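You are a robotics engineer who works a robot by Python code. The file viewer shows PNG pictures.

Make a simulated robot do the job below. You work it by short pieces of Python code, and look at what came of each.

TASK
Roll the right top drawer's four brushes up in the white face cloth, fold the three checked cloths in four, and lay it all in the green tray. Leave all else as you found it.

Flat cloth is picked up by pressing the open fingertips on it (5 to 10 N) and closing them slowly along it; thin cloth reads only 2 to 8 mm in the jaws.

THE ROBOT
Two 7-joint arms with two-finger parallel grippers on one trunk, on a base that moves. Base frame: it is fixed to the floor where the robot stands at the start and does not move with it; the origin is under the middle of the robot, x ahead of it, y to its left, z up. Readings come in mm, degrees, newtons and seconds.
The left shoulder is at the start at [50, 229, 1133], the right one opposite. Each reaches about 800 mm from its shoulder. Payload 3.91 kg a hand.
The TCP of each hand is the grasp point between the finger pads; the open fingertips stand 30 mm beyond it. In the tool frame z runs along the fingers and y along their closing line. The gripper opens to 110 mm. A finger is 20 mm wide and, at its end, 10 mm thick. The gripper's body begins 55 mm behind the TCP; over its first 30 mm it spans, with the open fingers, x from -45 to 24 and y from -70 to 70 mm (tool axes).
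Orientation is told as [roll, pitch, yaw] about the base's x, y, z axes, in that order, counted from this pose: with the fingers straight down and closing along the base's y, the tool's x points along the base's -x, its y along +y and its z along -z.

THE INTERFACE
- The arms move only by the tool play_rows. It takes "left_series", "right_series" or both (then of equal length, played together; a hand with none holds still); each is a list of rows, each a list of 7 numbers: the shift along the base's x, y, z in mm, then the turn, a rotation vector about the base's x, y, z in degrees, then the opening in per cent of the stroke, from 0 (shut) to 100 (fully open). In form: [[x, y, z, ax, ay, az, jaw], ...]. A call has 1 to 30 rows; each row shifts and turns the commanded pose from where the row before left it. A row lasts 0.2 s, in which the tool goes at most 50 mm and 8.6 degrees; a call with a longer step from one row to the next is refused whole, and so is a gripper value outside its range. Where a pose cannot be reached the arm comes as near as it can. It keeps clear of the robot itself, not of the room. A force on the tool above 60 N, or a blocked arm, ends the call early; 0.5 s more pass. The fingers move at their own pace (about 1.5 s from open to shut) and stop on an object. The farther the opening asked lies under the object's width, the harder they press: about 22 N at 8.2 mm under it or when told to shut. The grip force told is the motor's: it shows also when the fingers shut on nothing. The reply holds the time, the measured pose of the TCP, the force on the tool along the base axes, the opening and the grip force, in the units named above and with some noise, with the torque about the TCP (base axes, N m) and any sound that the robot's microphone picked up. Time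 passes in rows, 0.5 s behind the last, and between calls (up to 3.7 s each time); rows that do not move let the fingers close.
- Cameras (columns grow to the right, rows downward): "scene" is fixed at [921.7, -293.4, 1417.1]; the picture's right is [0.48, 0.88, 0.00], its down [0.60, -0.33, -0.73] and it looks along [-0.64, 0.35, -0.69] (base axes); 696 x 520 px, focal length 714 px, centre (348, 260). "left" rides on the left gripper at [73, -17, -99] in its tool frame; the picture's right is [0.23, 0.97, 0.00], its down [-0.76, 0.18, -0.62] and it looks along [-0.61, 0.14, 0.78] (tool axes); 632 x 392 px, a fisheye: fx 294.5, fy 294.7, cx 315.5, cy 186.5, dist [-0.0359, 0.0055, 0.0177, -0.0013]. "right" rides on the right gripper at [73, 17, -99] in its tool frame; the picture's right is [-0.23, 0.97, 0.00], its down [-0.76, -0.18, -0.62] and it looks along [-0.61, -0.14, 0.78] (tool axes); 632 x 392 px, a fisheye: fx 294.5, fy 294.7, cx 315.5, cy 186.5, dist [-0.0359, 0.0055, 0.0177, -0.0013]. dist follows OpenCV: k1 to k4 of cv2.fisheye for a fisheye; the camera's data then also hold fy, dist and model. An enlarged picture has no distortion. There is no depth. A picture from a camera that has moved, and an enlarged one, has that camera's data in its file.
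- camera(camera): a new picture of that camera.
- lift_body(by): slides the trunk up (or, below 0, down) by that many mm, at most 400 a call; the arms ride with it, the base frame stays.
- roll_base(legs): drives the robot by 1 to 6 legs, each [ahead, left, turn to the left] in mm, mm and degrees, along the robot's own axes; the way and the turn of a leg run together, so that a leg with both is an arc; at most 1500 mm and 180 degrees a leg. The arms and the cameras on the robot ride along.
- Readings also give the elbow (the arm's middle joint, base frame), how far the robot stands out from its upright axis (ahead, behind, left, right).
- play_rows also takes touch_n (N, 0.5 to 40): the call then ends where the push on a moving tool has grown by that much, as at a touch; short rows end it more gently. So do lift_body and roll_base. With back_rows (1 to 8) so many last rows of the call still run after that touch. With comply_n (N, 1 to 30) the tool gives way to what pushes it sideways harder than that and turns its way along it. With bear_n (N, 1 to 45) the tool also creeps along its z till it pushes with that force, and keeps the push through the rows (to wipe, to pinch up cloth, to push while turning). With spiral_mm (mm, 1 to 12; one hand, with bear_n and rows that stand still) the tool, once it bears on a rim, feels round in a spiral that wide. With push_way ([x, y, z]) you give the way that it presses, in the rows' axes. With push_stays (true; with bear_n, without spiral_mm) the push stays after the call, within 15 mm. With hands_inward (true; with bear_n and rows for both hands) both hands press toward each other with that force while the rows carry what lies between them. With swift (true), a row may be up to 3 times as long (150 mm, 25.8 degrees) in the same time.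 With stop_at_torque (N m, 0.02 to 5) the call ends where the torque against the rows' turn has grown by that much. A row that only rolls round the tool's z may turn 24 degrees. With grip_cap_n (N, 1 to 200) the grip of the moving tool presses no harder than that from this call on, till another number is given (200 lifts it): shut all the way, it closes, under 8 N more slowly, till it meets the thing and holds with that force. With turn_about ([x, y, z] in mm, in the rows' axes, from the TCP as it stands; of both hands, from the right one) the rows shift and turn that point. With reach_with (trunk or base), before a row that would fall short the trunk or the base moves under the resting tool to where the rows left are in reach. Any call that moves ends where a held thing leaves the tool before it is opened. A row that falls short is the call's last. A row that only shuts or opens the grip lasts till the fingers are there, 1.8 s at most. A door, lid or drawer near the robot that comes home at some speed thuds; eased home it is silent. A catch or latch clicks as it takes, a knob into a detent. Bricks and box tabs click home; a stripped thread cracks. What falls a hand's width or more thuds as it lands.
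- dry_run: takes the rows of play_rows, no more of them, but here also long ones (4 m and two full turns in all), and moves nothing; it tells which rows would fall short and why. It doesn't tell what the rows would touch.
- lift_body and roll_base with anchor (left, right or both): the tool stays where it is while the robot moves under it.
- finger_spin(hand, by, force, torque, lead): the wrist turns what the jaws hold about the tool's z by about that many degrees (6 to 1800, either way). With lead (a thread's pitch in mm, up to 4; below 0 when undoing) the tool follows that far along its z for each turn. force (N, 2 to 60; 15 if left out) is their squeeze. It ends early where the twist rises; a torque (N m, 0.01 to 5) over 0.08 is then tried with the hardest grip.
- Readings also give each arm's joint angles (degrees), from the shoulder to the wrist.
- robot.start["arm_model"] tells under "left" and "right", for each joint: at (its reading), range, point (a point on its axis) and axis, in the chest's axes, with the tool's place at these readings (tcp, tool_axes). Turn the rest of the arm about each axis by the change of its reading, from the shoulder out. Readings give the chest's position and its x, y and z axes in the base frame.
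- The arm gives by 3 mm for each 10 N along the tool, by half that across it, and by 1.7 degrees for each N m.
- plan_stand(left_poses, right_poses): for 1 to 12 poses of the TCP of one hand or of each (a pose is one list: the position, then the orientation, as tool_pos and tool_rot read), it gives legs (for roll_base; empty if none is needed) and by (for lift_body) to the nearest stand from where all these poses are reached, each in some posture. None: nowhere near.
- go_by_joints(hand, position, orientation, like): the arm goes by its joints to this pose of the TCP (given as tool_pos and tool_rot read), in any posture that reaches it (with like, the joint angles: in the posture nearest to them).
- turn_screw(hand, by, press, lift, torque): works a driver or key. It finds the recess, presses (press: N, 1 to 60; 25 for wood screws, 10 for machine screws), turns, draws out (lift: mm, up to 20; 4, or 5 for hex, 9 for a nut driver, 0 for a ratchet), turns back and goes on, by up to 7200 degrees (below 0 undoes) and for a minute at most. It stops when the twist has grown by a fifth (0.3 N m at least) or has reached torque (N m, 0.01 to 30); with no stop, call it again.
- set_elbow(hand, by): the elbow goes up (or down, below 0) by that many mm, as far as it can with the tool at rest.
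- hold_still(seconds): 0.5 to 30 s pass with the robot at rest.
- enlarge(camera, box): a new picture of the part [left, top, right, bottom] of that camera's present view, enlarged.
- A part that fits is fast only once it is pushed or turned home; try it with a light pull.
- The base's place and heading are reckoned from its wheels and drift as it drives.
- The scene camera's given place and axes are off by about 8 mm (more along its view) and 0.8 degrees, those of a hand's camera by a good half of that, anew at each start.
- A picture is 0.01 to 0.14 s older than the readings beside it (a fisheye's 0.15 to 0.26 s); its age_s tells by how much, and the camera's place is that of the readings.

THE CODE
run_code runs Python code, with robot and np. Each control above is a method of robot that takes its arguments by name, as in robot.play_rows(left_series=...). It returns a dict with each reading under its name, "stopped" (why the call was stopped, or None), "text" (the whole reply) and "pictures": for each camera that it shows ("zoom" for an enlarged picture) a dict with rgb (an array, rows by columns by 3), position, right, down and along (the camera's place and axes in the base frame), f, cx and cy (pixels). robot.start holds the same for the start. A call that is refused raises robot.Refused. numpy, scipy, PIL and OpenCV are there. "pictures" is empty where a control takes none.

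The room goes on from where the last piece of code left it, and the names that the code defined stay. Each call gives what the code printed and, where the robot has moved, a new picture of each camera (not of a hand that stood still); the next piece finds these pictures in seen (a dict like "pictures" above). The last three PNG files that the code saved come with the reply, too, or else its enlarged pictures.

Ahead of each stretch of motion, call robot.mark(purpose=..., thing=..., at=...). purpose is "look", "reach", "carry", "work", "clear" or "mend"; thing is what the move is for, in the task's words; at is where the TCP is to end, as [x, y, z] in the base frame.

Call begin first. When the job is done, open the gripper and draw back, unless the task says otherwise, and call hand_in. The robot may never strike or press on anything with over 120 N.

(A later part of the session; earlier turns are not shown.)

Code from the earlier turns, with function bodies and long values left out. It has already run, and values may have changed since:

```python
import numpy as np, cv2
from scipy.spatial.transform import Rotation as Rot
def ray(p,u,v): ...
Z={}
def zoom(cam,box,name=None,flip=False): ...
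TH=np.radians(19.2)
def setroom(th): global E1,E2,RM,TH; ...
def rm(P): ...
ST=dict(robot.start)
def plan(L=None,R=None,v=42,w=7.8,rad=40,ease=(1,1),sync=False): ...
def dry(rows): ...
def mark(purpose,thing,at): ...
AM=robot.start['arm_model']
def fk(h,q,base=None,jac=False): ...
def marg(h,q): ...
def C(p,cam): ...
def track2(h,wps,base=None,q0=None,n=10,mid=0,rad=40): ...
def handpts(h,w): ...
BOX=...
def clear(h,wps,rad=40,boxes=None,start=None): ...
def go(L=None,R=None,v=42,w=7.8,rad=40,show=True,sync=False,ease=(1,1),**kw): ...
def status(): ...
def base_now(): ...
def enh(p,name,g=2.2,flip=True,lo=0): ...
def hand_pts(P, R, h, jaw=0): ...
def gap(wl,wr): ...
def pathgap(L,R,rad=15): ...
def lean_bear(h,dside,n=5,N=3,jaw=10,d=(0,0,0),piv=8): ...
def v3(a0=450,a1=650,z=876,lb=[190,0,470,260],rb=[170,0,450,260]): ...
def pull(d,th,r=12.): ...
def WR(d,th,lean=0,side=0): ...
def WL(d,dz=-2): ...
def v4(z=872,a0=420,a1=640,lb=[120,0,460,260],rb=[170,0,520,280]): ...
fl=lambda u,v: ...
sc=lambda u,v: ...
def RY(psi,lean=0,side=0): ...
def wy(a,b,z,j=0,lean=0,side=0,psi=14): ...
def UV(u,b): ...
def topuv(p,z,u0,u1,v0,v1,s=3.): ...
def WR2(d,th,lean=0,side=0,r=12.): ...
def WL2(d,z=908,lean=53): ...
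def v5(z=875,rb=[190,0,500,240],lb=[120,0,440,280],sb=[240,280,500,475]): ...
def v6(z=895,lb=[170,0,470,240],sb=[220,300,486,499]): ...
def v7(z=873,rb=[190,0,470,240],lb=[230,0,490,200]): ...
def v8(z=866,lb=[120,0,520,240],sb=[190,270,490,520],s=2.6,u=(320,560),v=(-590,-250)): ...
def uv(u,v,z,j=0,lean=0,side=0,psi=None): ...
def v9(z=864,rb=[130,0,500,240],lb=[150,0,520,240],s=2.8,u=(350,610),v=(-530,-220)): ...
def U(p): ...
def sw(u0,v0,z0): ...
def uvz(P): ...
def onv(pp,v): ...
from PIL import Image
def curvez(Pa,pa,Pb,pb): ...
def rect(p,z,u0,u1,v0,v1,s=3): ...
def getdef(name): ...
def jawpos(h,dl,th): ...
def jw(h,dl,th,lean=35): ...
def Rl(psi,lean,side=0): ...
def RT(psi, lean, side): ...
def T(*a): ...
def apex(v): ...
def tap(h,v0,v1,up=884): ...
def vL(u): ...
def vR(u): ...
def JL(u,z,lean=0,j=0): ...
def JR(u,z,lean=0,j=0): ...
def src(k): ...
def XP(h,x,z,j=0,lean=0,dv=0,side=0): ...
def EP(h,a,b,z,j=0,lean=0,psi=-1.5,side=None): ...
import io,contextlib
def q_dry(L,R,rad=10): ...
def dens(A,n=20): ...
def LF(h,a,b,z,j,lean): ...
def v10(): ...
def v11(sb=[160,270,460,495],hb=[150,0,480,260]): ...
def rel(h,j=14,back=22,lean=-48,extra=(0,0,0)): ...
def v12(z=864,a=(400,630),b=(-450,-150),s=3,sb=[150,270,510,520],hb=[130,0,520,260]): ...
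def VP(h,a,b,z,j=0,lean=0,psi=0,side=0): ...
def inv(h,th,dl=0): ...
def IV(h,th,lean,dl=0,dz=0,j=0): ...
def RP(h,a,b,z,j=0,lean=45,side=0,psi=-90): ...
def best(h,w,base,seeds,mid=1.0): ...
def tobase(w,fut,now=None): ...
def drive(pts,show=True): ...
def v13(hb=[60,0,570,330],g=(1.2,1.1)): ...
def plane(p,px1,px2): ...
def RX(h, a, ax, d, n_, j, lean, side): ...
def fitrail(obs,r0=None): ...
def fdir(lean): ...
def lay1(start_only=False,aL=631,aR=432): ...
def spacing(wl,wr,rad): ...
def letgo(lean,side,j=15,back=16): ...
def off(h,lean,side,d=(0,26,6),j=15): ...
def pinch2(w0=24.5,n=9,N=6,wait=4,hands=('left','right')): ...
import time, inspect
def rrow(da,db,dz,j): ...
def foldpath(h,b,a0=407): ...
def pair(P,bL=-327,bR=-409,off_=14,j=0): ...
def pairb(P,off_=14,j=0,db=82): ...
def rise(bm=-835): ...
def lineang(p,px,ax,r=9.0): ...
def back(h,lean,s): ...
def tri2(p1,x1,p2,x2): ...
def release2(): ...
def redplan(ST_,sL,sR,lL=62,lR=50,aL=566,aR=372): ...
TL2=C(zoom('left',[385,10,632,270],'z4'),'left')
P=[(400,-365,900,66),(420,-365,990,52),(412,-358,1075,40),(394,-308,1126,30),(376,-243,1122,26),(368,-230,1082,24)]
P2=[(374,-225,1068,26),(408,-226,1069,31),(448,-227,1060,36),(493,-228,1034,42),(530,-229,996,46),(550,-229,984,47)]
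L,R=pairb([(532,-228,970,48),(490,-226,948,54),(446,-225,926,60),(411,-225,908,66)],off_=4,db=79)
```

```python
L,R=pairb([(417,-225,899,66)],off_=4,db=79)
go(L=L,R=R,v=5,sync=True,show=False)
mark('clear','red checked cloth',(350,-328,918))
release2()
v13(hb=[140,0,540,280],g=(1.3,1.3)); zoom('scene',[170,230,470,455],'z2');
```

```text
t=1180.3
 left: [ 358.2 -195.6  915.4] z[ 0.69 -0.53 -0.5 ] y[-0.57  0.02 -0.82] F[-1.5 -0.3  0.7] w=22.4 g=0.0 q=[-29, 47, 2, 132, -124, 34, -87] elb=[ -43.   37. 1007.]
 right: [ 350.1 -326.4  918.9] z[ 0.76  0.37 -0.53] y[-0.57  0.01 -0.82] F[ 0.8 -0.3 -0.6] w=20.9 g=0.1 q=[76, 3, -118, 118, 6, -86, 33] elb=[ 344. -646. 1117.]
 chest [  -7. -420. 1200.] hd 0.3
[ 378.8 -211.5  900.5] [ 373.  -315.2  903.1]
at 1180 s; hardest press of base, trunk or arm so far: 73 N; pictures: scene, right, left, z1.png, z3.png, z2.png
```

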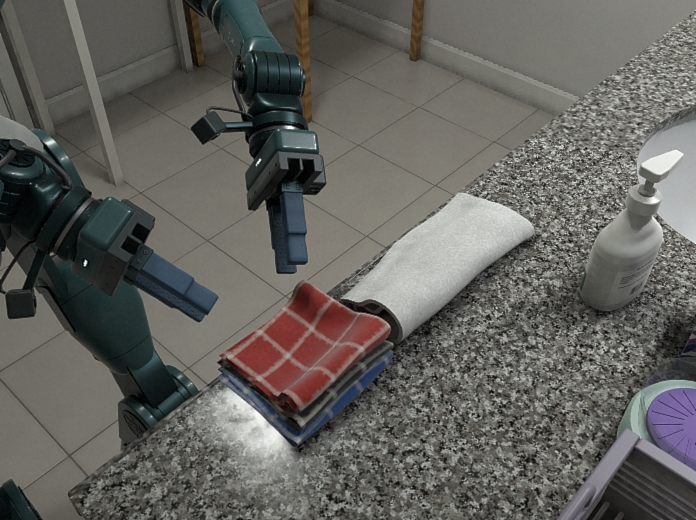

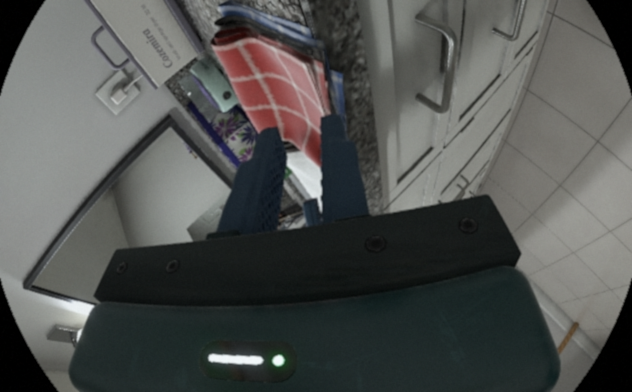

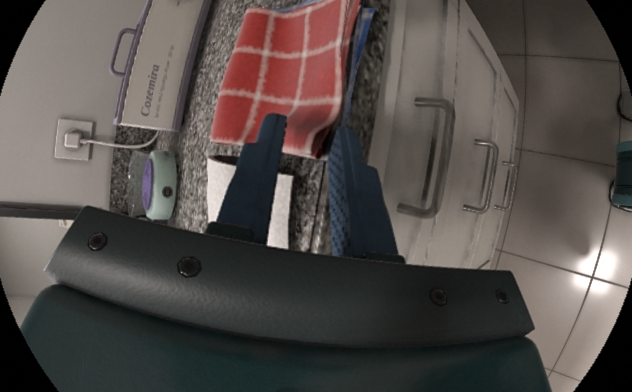

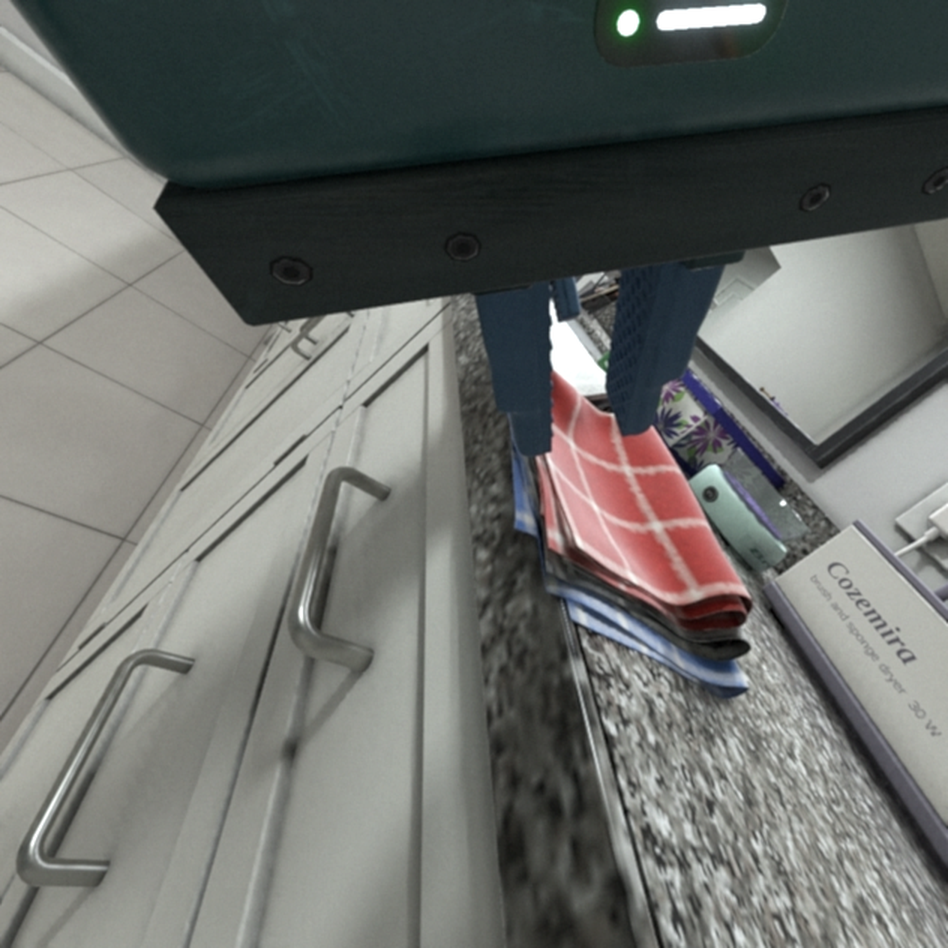

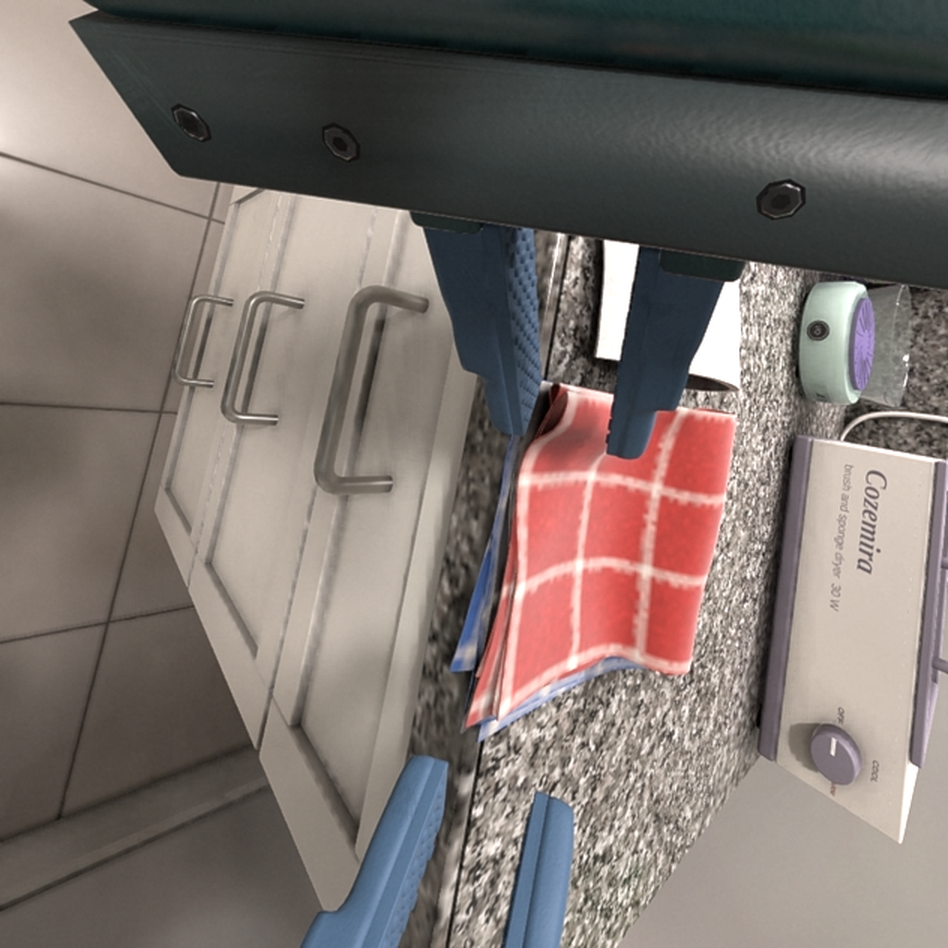

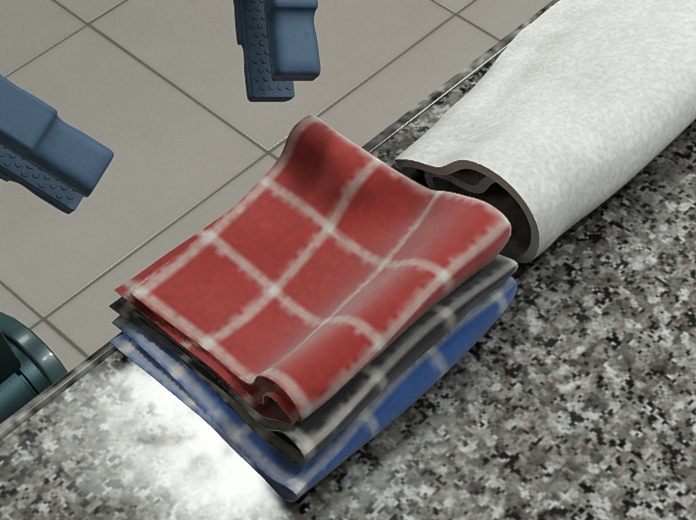

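```python
print(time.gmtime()[3:5])
for k,x in dict(ff=(594,90),bf=(653,168),fn=(218,378),bn=(440,460)).items():
    c,d=ray(TL2,*fl(*x)); c=rm(c); d=RM.T@d; print(k,(c+d*(1057-c[2])/d[2]).round())
def LFs(a,b,z,j,lean,side): 
    n_=np.array([np.cos(np.radians(lean)),np.sin(np.radians(lean))]); return EP('left',a+j/2*n_[0],b,z+j/2*n_[1],j,lean,0,side)
def room_e(h,wps,ST_,rad=20):
    bn=base_now(); Q,E=track2(h,wps,rad=rad); e=rm(fk(h,Q[-1])[2][3])
    return Q[-1].round(),(Rot.from_euler('z',ST_[2]-bn[2],degrees=True).apply(e-np.array([bn[0],bn[1],0]))+np.array([ST_[0],ST_[1],0])).round()
sg=-12
Lg=[EP('left',362,-235,885,40,60,0,-22),LFs(352,-258,826,56,66,sg),LFs(396,-263,826,56,66,sg),LFs(400,-263,870,12,66,sg),EP('left',440,-263,1000,0,50,0,sg)]
print(q_dry(Lg,[EP('right',380,-400,930,20,50)]*5,10))
for ST_ in[(60,-490,-68),(60,-520,-62),(60,-480,-76),(60,-540,-70)]:
    T=[EP('left',700,-830,1230,0,40,0,sg),EP('left',830,-905,1130,0,36,0,sg),EP('left',785,-905,1022,0,40,0,sg)]
    Lw=Lg+[tobase(w,ST_) for w in T]
    rows=plan(Lw,None,42,7.8,20,(1,1),False)
    with contextlib.redirect_stdout(io.StringIO()): d=dry(rows)
    print(ST_,room_e('left',Lw,ST_),d['text'][:260])
```

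```text
(17, 55)
ff [ 924. -809. 1057.]
bf [ 926. -973. 1057.]
fn [ 474. -813. 1057.]
bn [ 477. -980. 1057.]
(13, "left hand would fall short: row 6, 7, 8, 9, 10, 11, 12, 13 (row 6: the arm would meet the robot's body; short by 8.0 mm and 0.0 degrees; another posture of the arm reaches the last pose; with reach_with the robot looks for a place from which the rows are in reach)")
(60, -490, -68) (array([  69.,   45.,  -51.,   63., -150.,   81.,  -18.]), array([ 566., -576., 1128.])) left hand would fall short: row 5, 6, 7, 8, 9, 10, 11, 12, 13, 14, 15, 16, 17, 18, 19, 20 (row 5: the arm would meet the robot's body; short by 10.0 mm and 0.0 degrees; another posture of the arm reaches the last pose; with reach_with the robot looks for a pla
(60, -520, -62) (array([  69.,   40.,  -51.,   63., -151.,   81.,  -19.]), array([ 561., -578., 1123.])) left hand would fall short: row 5, 6, 7, 8, 9, 10, 11, 12, 13, 14, 15, 16, 17, 18, 19 (row 5: the arm would meet the robot's body; short by 7.0 mm and 0.0 degrees; another posture of the arm reaches the last pose; with reach_with the robot looks for a place fr
(60, -480, -76) (array([  66.,   59.,  -53.,   70., -144.,   81.,  -13.]), array([ 583., -569., 1140.])) left hand would fall short: row 5, 6, 7, 8, 9, 10, 11, 12, 13, 14, 15, 16, 17, 18, 19, 20, 21 (row 5: the arm would meet the robot's body; short by 10.0 mm and 0.0 degrees; another posture of the arm reaches the last pose; with reach_with the robot looks for a
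(60, -540, -70) (array([  66.,   61.,  -57.,   78., -141.,   81.,  -11.]), array([ 592., -567., 1143.])) left hand would fall short: row 5, 6, 7, 8, 9, 10, 11, 12, 13, 14, 15, 16, 17, 18, 19, 20 (row 5: the arm would meet the robot's body; short by 8.0 mm and 0.0 degrees; another posture of the arm reaches the last pose; with reach_with the robot looks for a plac
at 1180 s; hardest press of base, trunk or arm so far: 73 N; pictures: scene
```

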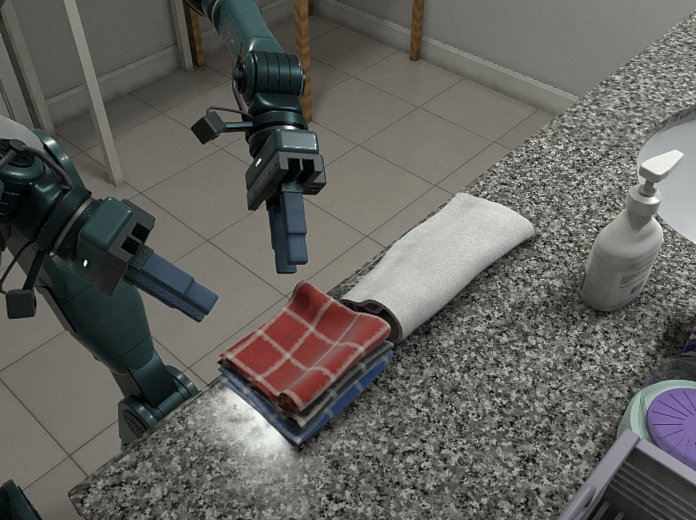

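```python
import inspect
print(RM, TH)
for c in ['scene','left','right']:
    p=robot.camera(camera=c)['pictures'][c]
    im=Image.fromarray(p['rgb'])
    if c!='scene': im=im.rotate(180)
    im=im.resize((im.width*3//2,im.height*3//2),Image.LANCZOS); im.save(f'now_{c}.png')
status()
print(AM['left']['range'])
```

```text
[[ 0.94437637 -0.32886665  0.        ]
 [ 0.32886665  0.94437637  0.        ]
 [ 0.          0.          1.        ]] 0.33510321638291124
t=1180.3
 left: [ 358.2 -195.6  915.4] z[ 0.69 -0.53 -0.5 ] y[-0.57  0.02 -0.82] F[-1.5 -0.3  0.7] w=22.4 g=0.0 q=[-29, 47, 2, 132, -124, 34, -87] elb=[ -43.   37. 1007.]
 right: [ 350.1 -326.4  918.9] z[ 0.76  0.37 -0.53] y[-0.57  0.01 -0.82] F[ 0.8 -0.3 -0.6] w=20.9 g=0.1 q=[76, 3, -118, 118, 6, -86, 33] elb=[ 344. -646. 1117.]
 chest [  -7. -420. 1200.] hd 0.3
[[-66.0, 170.0], [-23.0, 147.0], [-147.0, 147.0], [2.0, 144.0], [-164.0, 164.0], [-115.0, 115.0], [-172.0, 172.0]]
at 1180 s; hardest press of base, trunk or arm so far: 73 N; pictures: now_scene.png, now_left.png, now_right.png
```

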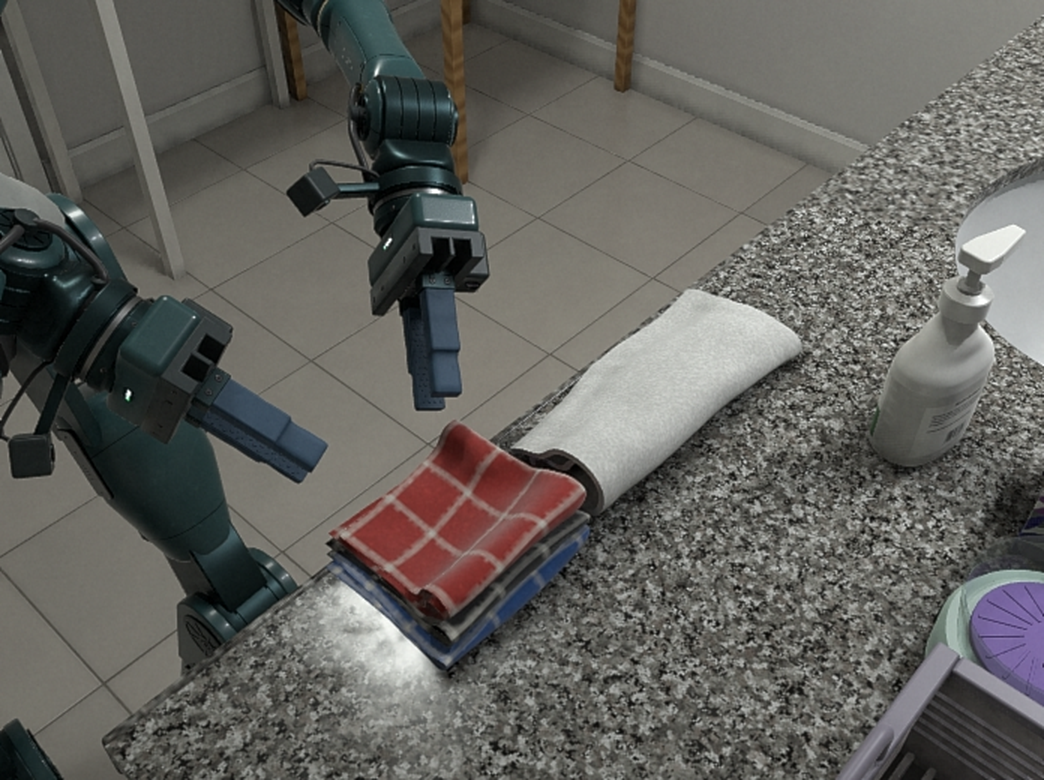

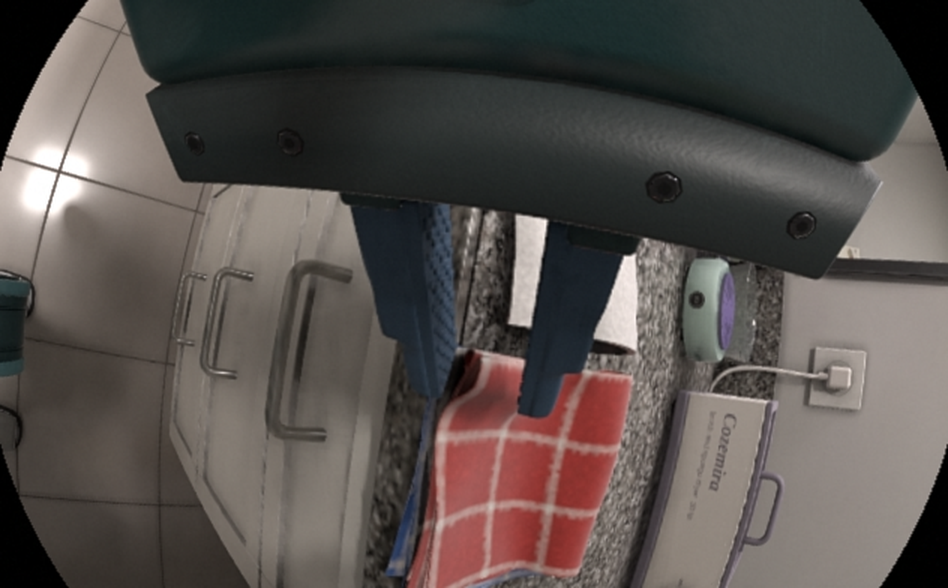

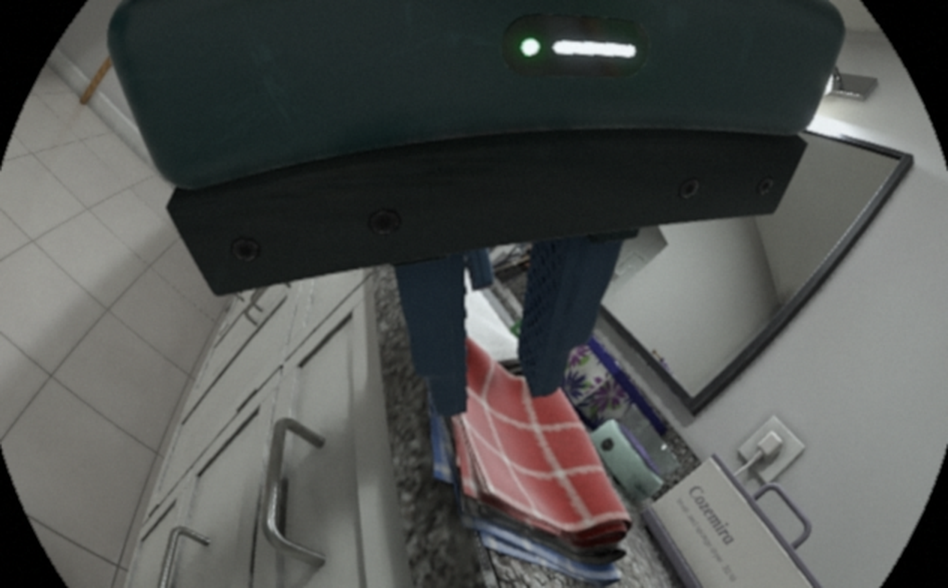

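```python
import os,time
fs=sorted(os.listdir('.'),key=lambda f:os.path.getmtime(f))
print(len(fs)); print([f for f in fs if f.endswith('.png')][-60:])
print(list(Z.keys()))
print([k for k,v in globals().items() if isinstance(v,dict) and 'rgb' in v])
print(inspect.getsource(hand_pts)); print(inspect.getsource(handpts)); print(BOX)
```

```text
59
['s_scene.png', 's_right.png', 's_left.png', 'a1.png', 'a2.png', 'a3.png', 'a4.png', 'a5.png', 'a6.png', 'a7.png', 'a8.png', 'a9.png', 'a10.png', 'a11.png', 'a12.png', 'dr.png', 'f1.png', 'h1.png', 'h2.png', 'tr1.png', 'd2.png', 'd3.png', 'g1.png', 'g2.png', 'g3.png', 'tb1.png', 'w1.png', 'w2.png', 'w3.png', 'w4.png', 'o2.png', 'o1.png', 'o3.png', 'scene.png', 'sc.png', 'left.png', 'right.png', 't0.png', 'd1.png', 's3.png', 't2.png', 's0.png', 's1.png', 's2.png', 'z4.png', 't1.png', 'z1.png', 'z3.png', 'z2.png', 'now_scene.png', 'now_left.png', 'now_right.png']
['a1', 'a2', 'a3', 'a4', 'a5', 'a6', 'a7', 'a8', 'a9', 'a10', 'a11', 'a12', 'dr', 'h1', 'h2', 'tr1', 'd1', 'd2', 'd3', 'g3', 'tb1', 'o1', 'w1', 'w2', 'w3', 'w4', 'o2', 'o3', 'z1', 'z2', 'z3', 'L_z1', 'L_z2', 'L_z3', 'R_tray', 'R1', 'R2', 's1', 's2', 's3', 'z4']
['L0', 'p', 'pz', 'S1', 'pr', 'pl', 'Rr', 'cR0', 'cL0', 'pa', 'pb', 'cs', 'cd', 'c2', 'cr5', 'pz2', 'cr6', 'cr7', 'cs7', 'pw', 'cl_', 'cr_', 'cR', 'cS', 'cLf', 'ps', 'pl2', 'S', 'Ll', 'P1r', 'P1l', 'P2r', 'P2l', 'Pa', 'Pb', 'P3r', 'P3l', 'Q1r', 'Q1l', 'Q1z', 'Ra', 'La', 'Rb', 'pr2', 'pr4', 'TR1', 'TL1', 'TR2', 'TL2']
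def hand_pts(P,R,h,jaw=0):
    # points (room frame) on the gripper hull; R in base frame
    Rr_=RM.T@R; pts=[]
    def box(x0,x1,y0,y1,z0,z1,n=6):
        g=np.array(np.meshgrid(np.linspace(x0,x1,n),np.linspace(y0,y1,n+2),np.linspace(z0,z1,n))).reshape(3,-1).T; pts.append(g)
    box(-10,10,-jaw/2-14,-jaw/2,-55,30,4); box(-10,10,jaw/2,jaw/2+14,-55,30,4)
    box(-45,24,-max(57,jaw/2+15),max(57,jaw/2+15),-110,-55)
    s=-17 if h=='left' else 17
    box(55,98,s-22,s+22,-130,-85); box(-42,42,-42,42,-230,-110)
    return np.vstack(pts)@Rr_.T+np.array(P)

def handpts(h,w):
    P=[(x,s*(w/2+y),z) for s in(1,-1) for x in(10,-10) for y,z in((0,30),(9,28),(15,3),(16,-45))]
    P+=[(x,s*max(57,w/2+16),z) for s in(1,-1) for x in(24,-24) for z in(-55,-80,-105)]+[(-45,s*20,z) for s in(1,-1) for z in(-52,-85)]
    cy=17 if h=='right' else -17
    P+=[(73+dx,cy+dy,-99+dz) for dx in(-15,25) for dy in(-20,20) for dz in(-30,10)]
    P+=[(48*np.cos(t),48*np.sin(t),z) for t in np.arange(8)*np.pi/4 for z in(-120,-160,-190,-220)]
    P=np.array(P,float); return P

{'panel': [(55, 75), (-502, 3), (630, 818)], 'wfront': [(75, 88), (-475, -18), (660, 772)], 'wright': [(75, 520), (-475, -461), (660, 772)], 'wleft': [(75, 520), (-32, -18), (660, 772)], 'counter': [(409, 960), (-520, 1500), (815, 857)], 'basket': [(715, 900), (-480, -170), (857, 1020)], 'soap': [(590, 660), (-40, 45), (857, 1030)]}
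at 1180 s; hardest press of base, trunk or arm so far: 73 N; pictures: none, as the robot has not moved
```

```python
for k in ['TR1','TR2','TL1','TL2']:
    p=globals()[k]; print(k,p['rgb'].shape,rm(p['position']).round(),p.get('model'),p['f'])
for k in ['R_tray','tr1']:
    p=Z[k]; print(k,p['rgb'].shape,rm(p['position']).round(),(RM.T@np.array(p['along'])).round(2))
Image.fromarray(Z['R_tray']['rgb']).save('s1.png'); Image.fromarray(Z['tr1']['rgb']).save('s2.png')
ims=[np.array(Image.fromarray(globals()[k]['rgb']).resize((632,392 if globals()[k]['rgb'].shape[0]==392 else 632))) for k in ['TR1','TR2']]
Image.fromarray(np.vstack(ims)).save('s3.png')
```

```text
TR1 (632, 632, 3) [  49. -609. 1506.] None 531.0
TR2 (632, 632, 3) [ 225. -761. 1487.] None 297.9
TL1 (632, 632, 3) [ 237. -461. 1543.] None 933.7
TL2 (632, 632, 3) [ 456. -749. 1512.] None 236.9
R_tray (392, 632, 3) [ 487. -521. 1045.] [ 0.61 -0.71  0.34]
tr1 (632, 632, 3) [ 184. -235. 1163.] [ 0.61 -0.14 -0.78]
at 1180 s; hardest press of base, trunk or arm so far: 73 N; pictures: s1.png, s2.png, s3.png
```

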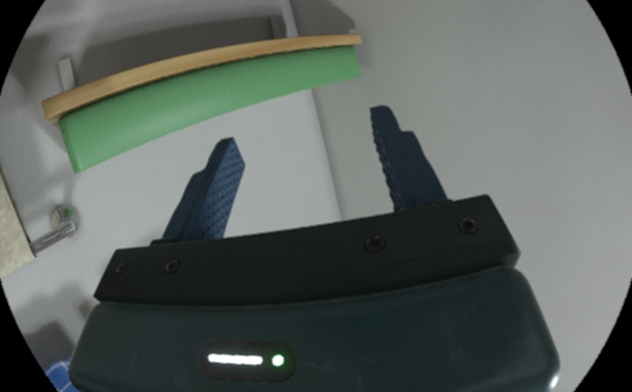

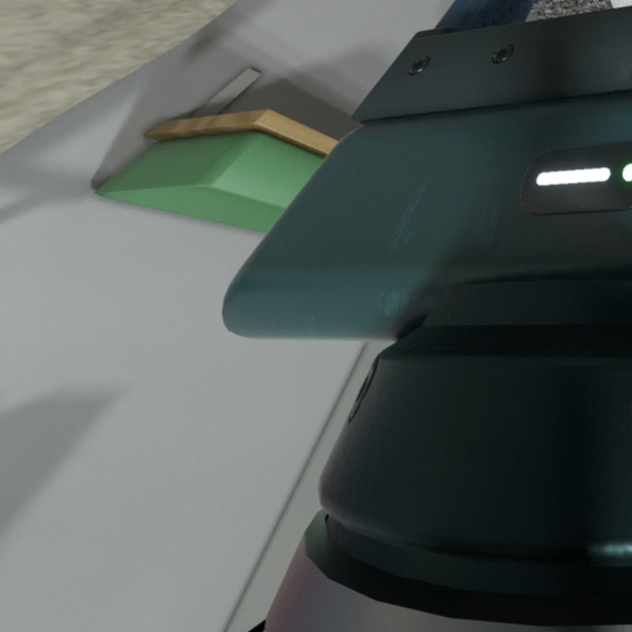

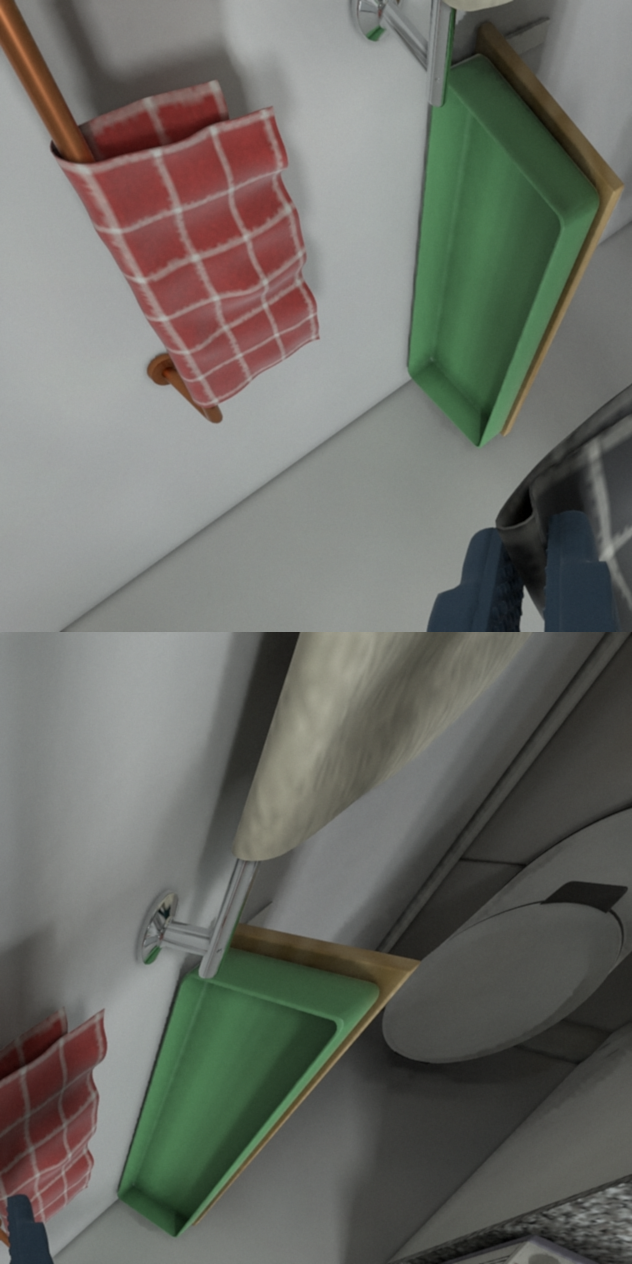

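```python
def dtest(h,wps,stand=None,rad=15):
    w=[tobase(x,stand) for x in wps] if stand else wps
    n,t=q_dry(w if h=='left' else None,w if h=='right' else None,rad)
    Q,E=track2(h,w,rad=rad)
    return n,t[:230],Q[-1].round().astype(int).tolist(),round(min(marg(h,q) for q in Q))
for side in(-18,):
  for lean in(66,74):
    for st in [None,(-60,-420,0),(-110,-420,0),(-160,-420,0),(-110,-450,0),(-110,-420,-15),(-60,-420,-15),(-7,-420,-20)]:
        wps=[LFs(345,-255,835,76,lean,side),LFs(396,-273,828,76,lean,side),LFs(396,-273,866,10,lean,side)]
        try: print(side,lean,st,dtest('left',wps,st))
        except Exception as e: print(side,lean,st,'ERR',e)
```

```text
-18 66 None (10, 'every row is in reach', [-28, 9, -8, 130, -163, 34, -96], 1)
-18 66 (-60, -420, 0) (10, 'every row is in reach', [-17, 10, -9, 123, -163, 37, -93], 1)
-18 66 (-110, -420, 0) (10, 'every row is in reach', [-7, 12, -11, 115, -163, 38, -89], 1)
-18 66 (-160, -420, 0) (11, 'every row is in reach', [3, 14, -14, 106, -162, 37, -85], 2)
-18 66 (-110, -450, 0) (10, 'every row is in reach', [-7, 19, -10, 115, -158, 36, -86], 6)
-18 66 (-110, -420, -15) (11, 'every row is in reach', [-23, 13, 5, 124, -163, 35, -85], 1)
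-18 66 (-60, -420, -15) (11, 'every row is in reach', [-32, 9, 6, 130, -163, 31, -89], 1)
-18 66 (-7, -420, -20) (12, 'every row is in reach', [-49, 4, 9, 137, -163, 21, -90], 1)
-18 74 None (10, 'every row is in reach', [-30, 12, -10, 126, -162, 20, -98], 2)
-18 74 (-60, -420, 0) (10, 'every row is in reach', [-20, 12, -10, 120, -163, 23, -95], 1)
-18 74 (-110, -420, 0) (10, 'every row is in reach', [-10, 12, -11, 112, -162, 25, -93], 2)
-18 74 (-160, -420, 0) (11, 'every row is in reach', [0, 12, -13, 103, -161, 25, -92], 3)
-18 74 (-110, -450, 0) (10, 'every row is in reach', [-10, 17, -9, 112, -156, 24, -94], 8)
-18 74 (-110, -420, -15) (12, 'every row is in reach', [-25, 11, 5, 121, -162, 21, -91], 2)
-18 74 (-60, -420, -15) (12, 'every row is in reach', [-35, 8, 5, 127, -162, 17, -94], 2)
-18 74 (-7, -420, -20) (12, 'every row is in reach', [-51, 4, 8, 132, -159, 8, -97], 5)
at 1180 s; hardest press of base, trunk or arm so far: 73 N; pictures: scene
```

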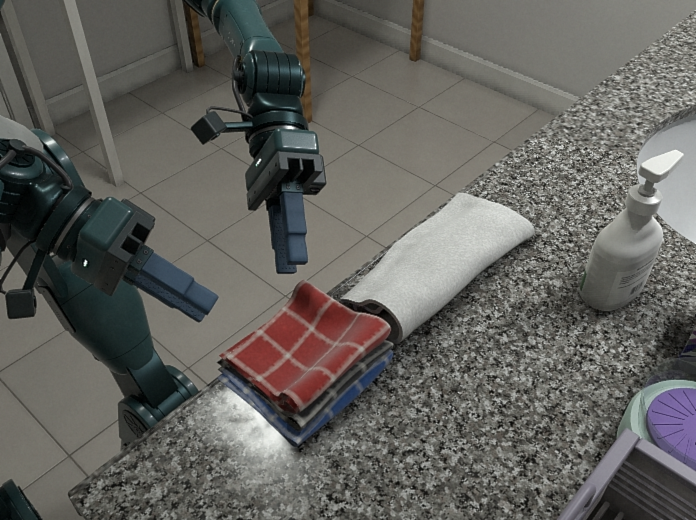

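```python
q=np.array(ST['left_joint angles']); P,R,pts=fk('left',q)
print([round(np.linalg.norm(pts[i+1]-pts[i])) for i in range(6)], round(np.linalg.norm(P-pts[5])), rm(pts).round())
seed=[[69,45,-51,63,-150,81,-18]]
for st in [(60,-500,-65),(60,-520,-60),(60,-540,-55),(60,-560,-50),(60,-480,-75),(60,-460,-90)]:
    for z in (1200,1260):
        b=(*st,z); o=[]
        for w in [EP('left',800,-905,1200,8,50,0,-18),EP('left',830,-905,1120,8,30,0,-18),EP('left',785,-905,1022,8,40,0,-18),RP('left',602,-900,1025,0,0,0,-90)]:
            r=best('left',w,b,seed); o.append(None if r is None else (r[0],r[1].astype(int).tolist()))
        print(b,o)
```

```text
[64, 93, 218, 98, 204, 55] 190 [[  42. -256. 1200.]
 [  41. -191. 1200.]
 [  11. -123. 1145.]
 [ -43.   37. 1007.]
 [  49.    2.  997.]
 [ 228.  -95. 1010.]
 [ 265. -124.  982.]]
(60, -500, -65, 1200) [(31, [102, 47, -85, 63, -133, 77, -19]), (34, [96, 40, -75, 36, -118, 73, -35]), (30, [81, 50, -78, 67, -134, 68, -9]), (17, [91, 38, -81, 59, -94, 98, -95])]
(60, -500, -65, 1260) [(28, [95, 50, -84, 68, -136, 74, -13]), (39, [88, 43, -73, 41, -120, 69, -31]), (27, [75, 49, -79, 65, -137, 62, -5]), (22, [83, 39, -79, 59, -98, 93, -95])]
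(60, -520, -60, 1200) [(33, [102, 42, -85, 62, -131, 76, -19]), (30, [96, 34, -75, 32, -117, 72, -37]), (31, [83, 45, -80, 66, -133, 67, -10]), (18, [91, 33, -82, 57, -94, 97, -96])]
(60, -520, -60, 1260) [(29, [96, 45, -85, 66, -135, 72, -13]), (36, [89, 37, -74, 38, -119, 68, -33]), (28, [77, 44, -82, 63, -136, 61, -6]), (23, [84, 33, -80, 58, -98, 92, -96])]
(60, -540, -55, 1200) [(34, [102, 37, -86, 60, -130, 74, -20]), (26, [96, 27, -75, 28, -116, 71, -39]), (32, [84, 40, -82, 64, -132, 66, -11]), (18, [92, 28, -83, 56, -93, 97, -97])]
(60, -540, -55, 1260) [(30, [96, 40, -86, 65, -134, 71, -14]), (32, [90, 31, -75, 34, -118, 67, -35]), (29, [78, 39, -84, 62, -135, 60, -7]), (23, [85, 28, -82, 57, -97, 92, -97])]
(60, -560, -50, 1200) [(35, [102, 32, -86, 58, -129, 72, -21]), (19, [97, 20, -75, 21, -115, 69, -43]), (33, [85, 35, -83, 62, -131, 65, -12]), (18, [92, 23, -84, 54, -93, 97, -99])]
(60, -560, -50, 1260) [(31, [96, 35, -87, 63, -133, 69, -15]), (27, [90, 24, -75, 29, -116, 65, -38]), (30, [79, 34, -85, 60, -134, 59, -9]), (23, [85, 23, -83, 55, -97, 92, -99])]
(60, -480, -75, 1200) [(27, [99, 61, -78, 70, -137, 81, -19]), (38, [93, 56, -71, 47, -122, 77, -32]), (28, [74, 64, -69, 74, -136, 71, -8]), (16, [88, 53, -78, 67, -95, 99, -92])]
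(60, -480, -75, 1260) [(24, [90, 64, -76, 74, -140, 78, -14]), (42, [84, 58, -68, 51, -122, 72, -28]), (26, [67, 63, -70, 72, -138, 64, -4]), (21, [80, 53, -75, 67, -98, 94, -92])]
(60, -460, -90, 1200) [(23, [82, 82, -55, 78, -141, 86, -23]), (34, [79, 78, -52, 57, -125, 81, -32]), (34, [46, 87, -47, 82, -130, 67, -4]), (13, [76, 75, -64, 77, -96, 102, -90])]
(60, -460, -90, 1260) [(24, [65, 86, -49, 82, -140, 79, -15]), (42, [63, 81, -47, 61, -121, 73, -27]), (31, [40, 85, -50, 80, -133, 60, 2]), (21, [65, 75, -60, 78, -97, 94, -90])]
at 1180 s; hardest press of base, trunk or arm so far: 73 N; pictures: none, as the robot has not moved
```

```python
bn=base_now()
def relpts(h,q):
    P,R,pts=fk(h,q); hp=hand_pts(rm(P),R,h,10); A=rm(pts)
    c=np.array([bn[0],bn[1],0]); e=A[3]-c; w_=A[5]-c; H=hp-c
    return e.round(),round(np.hypot(*e[:2])),w_.round(),round(np.hypot(H[:,0],H[:,1]).max())
press=EP('right',445,-275,885,0,10,0,30)
for tgt in [(290,-540,800,20,30),(280,-600,760,10,20),(270,-640,720,0,10),(300,-480,850,30,50),(260,-660,650,0,0),(200,-720,620,0,0)]:
    wps=[press,EP('right',440,-300,940,0,10,0,30),EP('right',340,-470,930,0,15,0,30),EP('right',*tgt[:3],0,tgt[3],0,tgt[4])]
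    Q,E=track2('right',wps,rad=30)
    print(tgt,Q[10].round(),Q[-1].round(),E.max().round(1),relpts('right',Q[-1]),q_dry(None,wps,30)[1][:150])
    Q,E=track2('right',wps,rad=30,mid=1.0)
    print('   mid',Q[-1].round(),E.max().round(1),relpts('right',Q[-1]))
```

```text
(290, -540, 800, 20, 30) [  83.    9. -104.   90.   76.  -44.   -6.] [  64.   62. -117.  132.   17.  -35.    7.] 0.0 (array([ 194., -492., 1120.]), 529, array([ 232., -230.,  979.]), 393) every row is in reach
   mid [ 19.  63. -67. 132.  32. -44. -24.] 0.1 (array([ 111., -495., 1052.]), 507, array([ 232., -230.,  979.]), 393)
(280, -600, 760, 10, 20) [  83.    9. -104.   90.   76.  -44.   -6.] [  70.   62. -125.  126.   35.  -37.   -4.] 0.0 (array([ 198., -495., 1136.]), 533, array([ 252., -255.,  964.]), 425) every row is in reach
   mid [ 21.  65. -68. 126.  43. -51. -28.] 0.1 (array([ 113., -502., 1065.]), 514, array([ 252., -255.,  964.]), 425)
(270, -640, 720, 0, 10) [  83.    9. -104.   90.   76.  -44.   -6.] [  73.   57. -129.  118.   51.  -41.  -11.] 0.0 (array([ 225., -478., 1134.]), 528, array([ 277., -258.,  937.]), 445) every row is in reach
   mid [ 26.  61. -72. 118.  50. -61. -32.] 0.1 (array([ 130., -492., 1054.]), 508, array([ 277., -258.,  937.]), 445)
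(300, -480, 850, 30, 50) [  83.    9. -104.   90.   76.  -44.   -6.] [  51.   63. -104.  130.    3.  -16.    8.] 0.0 (array([ 174., -495., 1097.]), 524, array([ 237., -228.,  973.]), 398) every row is in reach
   mid [ 18.  61. -67. 130.  39. -23. -37.] 0.1 (array([ 112., -492., 1046.]), 504, array([ 237., -228.,  972.]), 398)
(260, -660, 650, 0, 0) [  83.    9. -104.   90.   76.  -44.   -6.] [  64.   47. -130.  107.   42.  -46.   -2.] 0.0 (array([ 247., -443., 1090.]), 508, array([ 267., -240.,  870.]), 434) every row is in reach
   mid [ 21.  53. -75. 107.  37. -64. -29.] 0.1 (array([ 130., -465., 1014.]), 483, array([ 267., -240.,  870.]), 434)
(200, -720, 620, 0, 0) [  83.    9. -104.   90.   76.  -44.   -6.] [  56.   56. -132.  106.   29.  -39.    1.] 0.0 (array([ 201., -475., 1084.]), 516, array([ 207., -300.,  840.]), 451) every row is in reach
   mid [  8.  61. -71. 106.  32. -52. -30.] 0.1 (array([  83., -491., 1036.]), 498, array([ 207., -300.,  840.]), 451)
at 1180 s; hardest press of base, trunk or arm so far: 73 N; pictures: scene
```

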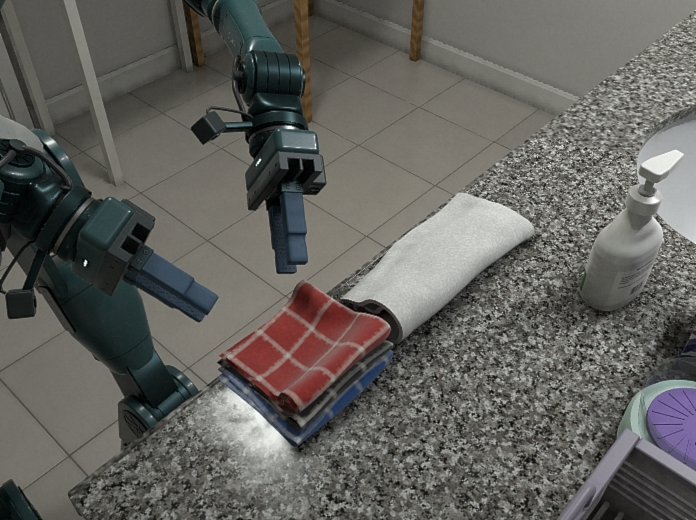

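```python
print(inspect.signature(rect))
ps=C(zoom('scene',[190,250,430,470],'z2'),'scene')
ims=[rect(ps,(0,0,z),(0,1,0),(1,0,0),-360,-170,370,560,2.6,None,20) for z in (862,888)]
Image.fromarray(np.hstack(ims)).save('t1.png')
pr=C(zoom('right',[230,0,480,200],'z1'),'right'); enh(Z['z1'],'z1',1.4,True)
```

```text
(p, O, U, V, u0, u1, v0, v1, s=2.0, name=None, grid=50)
at 1180 s; hardest press of base, trunk or arm so far: 73 N; pictures: z2.png, t1.png, z1.png
```

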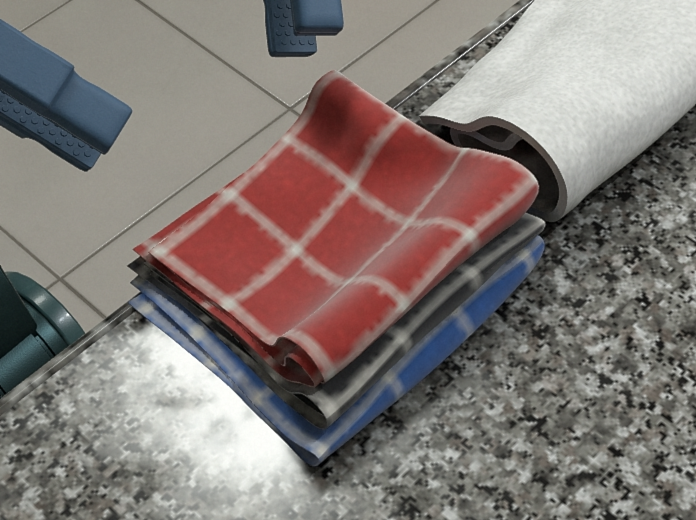

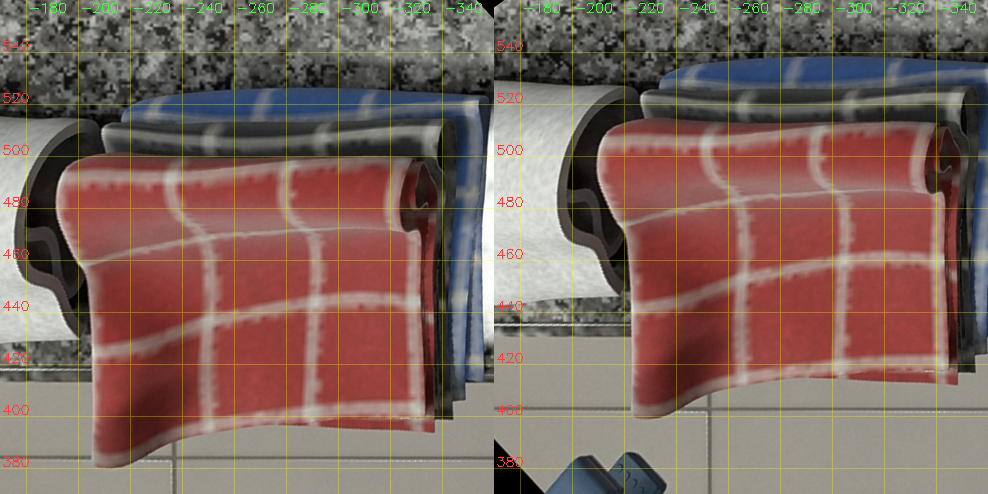

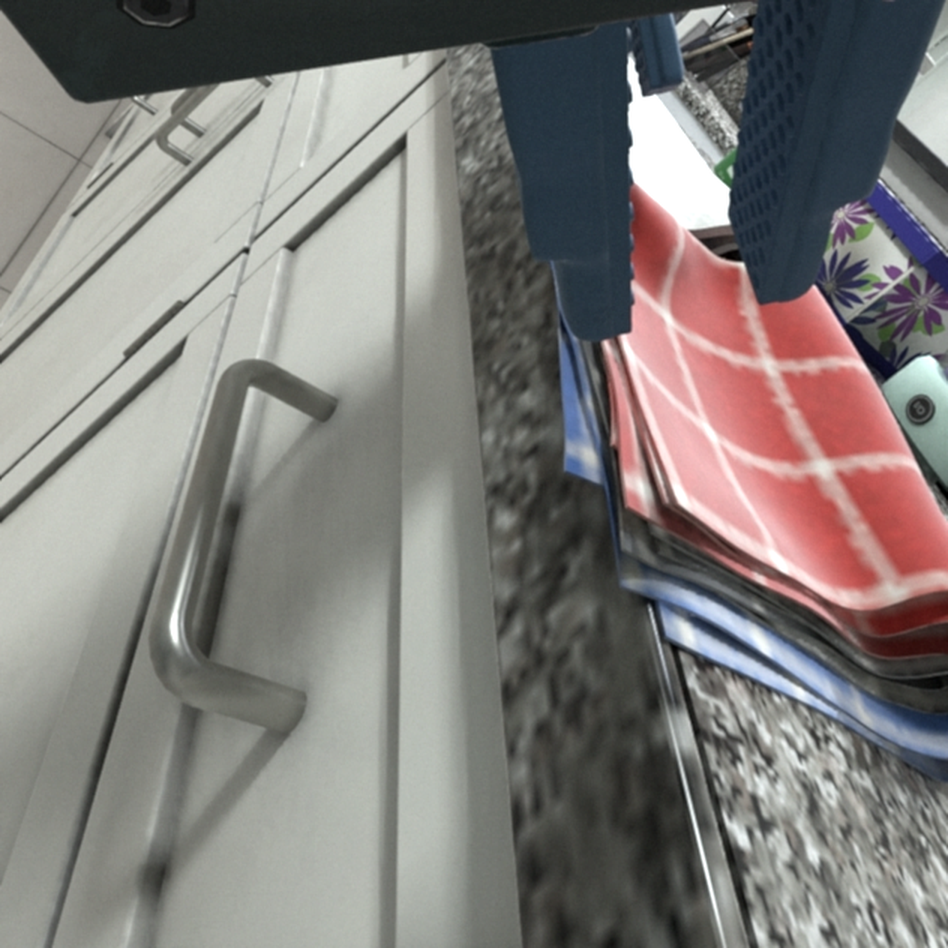

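```python
pl=C(zoom('left',[110,0,500,240],'z3'),'left'); pr=C(zoom('right',[110,0,500,240],'z1'),'right')
ims=[rect(p,(0,0,886),(0,1,0),(1,0,0),-360,-170,370,560,2.6,None,20) for p in (pl,pr)]
Image.fromarray(np.hstack(ims)).save('t1.png'); enh(Z['z3'],'z3',1.1,True)
print(rm(pl['position']).round(),rm(pr['position']).round())
```

```text
[ 271. -204.  991.] [ 280. -430.  939.]
at 1180 s; hardest press of base, trunk or arm so far: 73 N; pictures: z1.png, t1.png, z3.png
```

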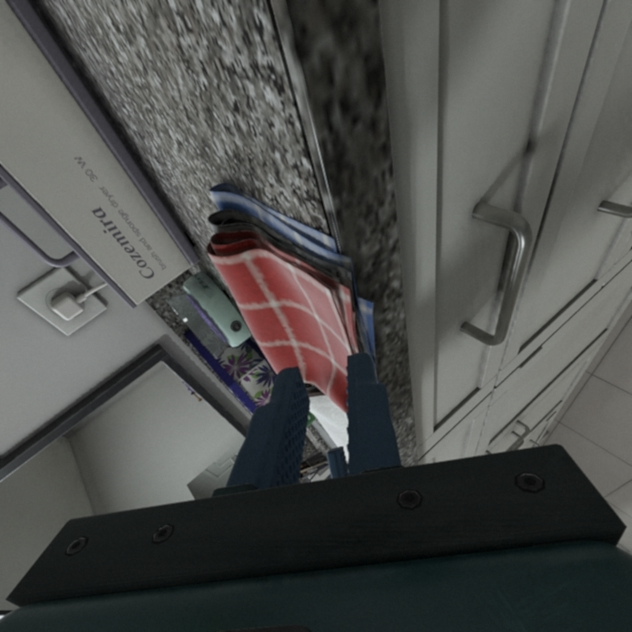

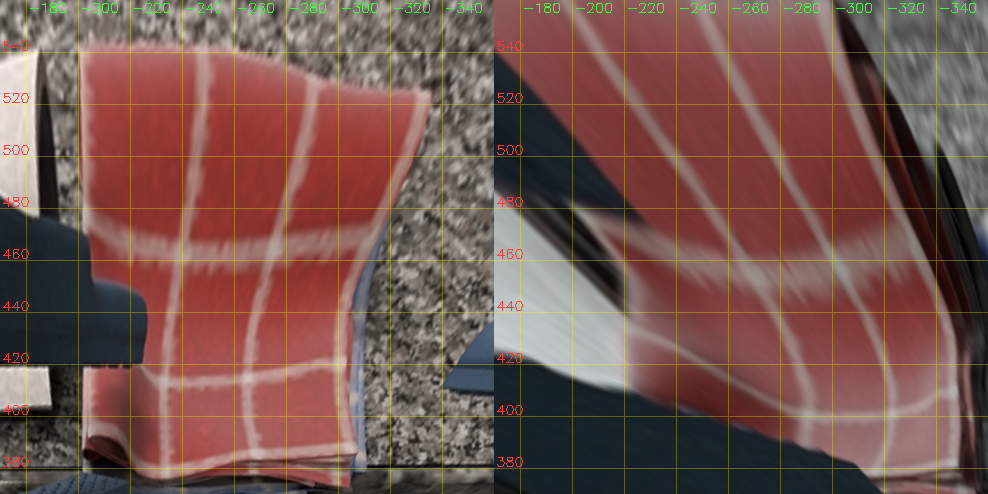

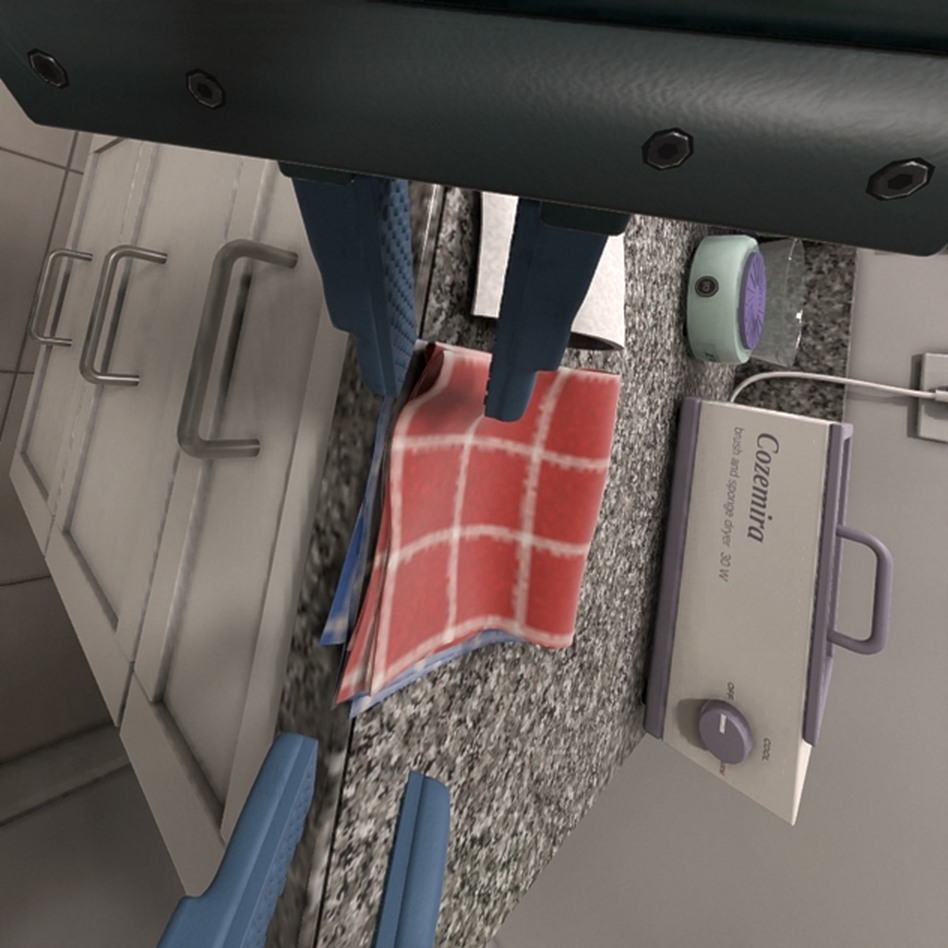

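```python
Lw=[LFs(352,-222,872,35,60,-26),LFs(335,-240,832,60,68,-18)]
Rw=[EP('right',420,-298,925,8,42,0,26),EP('right',468,-274,897,0,25,0,28)]
print(pathgap(Lw,Rw)); print(q_dry(Lw,Rw,20))
print(gap(Lw[-1],EP('right',438,-274,866,0,25,0,28)))
clear('left',Lw,boxes={'counter':[(410,960),(-500,1500),(815,859)],'handle':[(372,420),(-330,-160),(720,790)]})
```

```text
[84.1, 82.0, 79.5, 77.0, 74.6, 71.4, 69.3, 67.4, 65.6, 63.8, 63.3, 64.1, 65.5, 66.8, 68.9, 67.3, 65.5, 65.1, 64.1, 64.1, 65.3]
(6, 'every row is in reach')
39.1
{'counter': (44, 0), 'handle': (51, 200)}
at 1180 s; hardest press of base, trunk or arm so far: 73 N; pictures: scene
```

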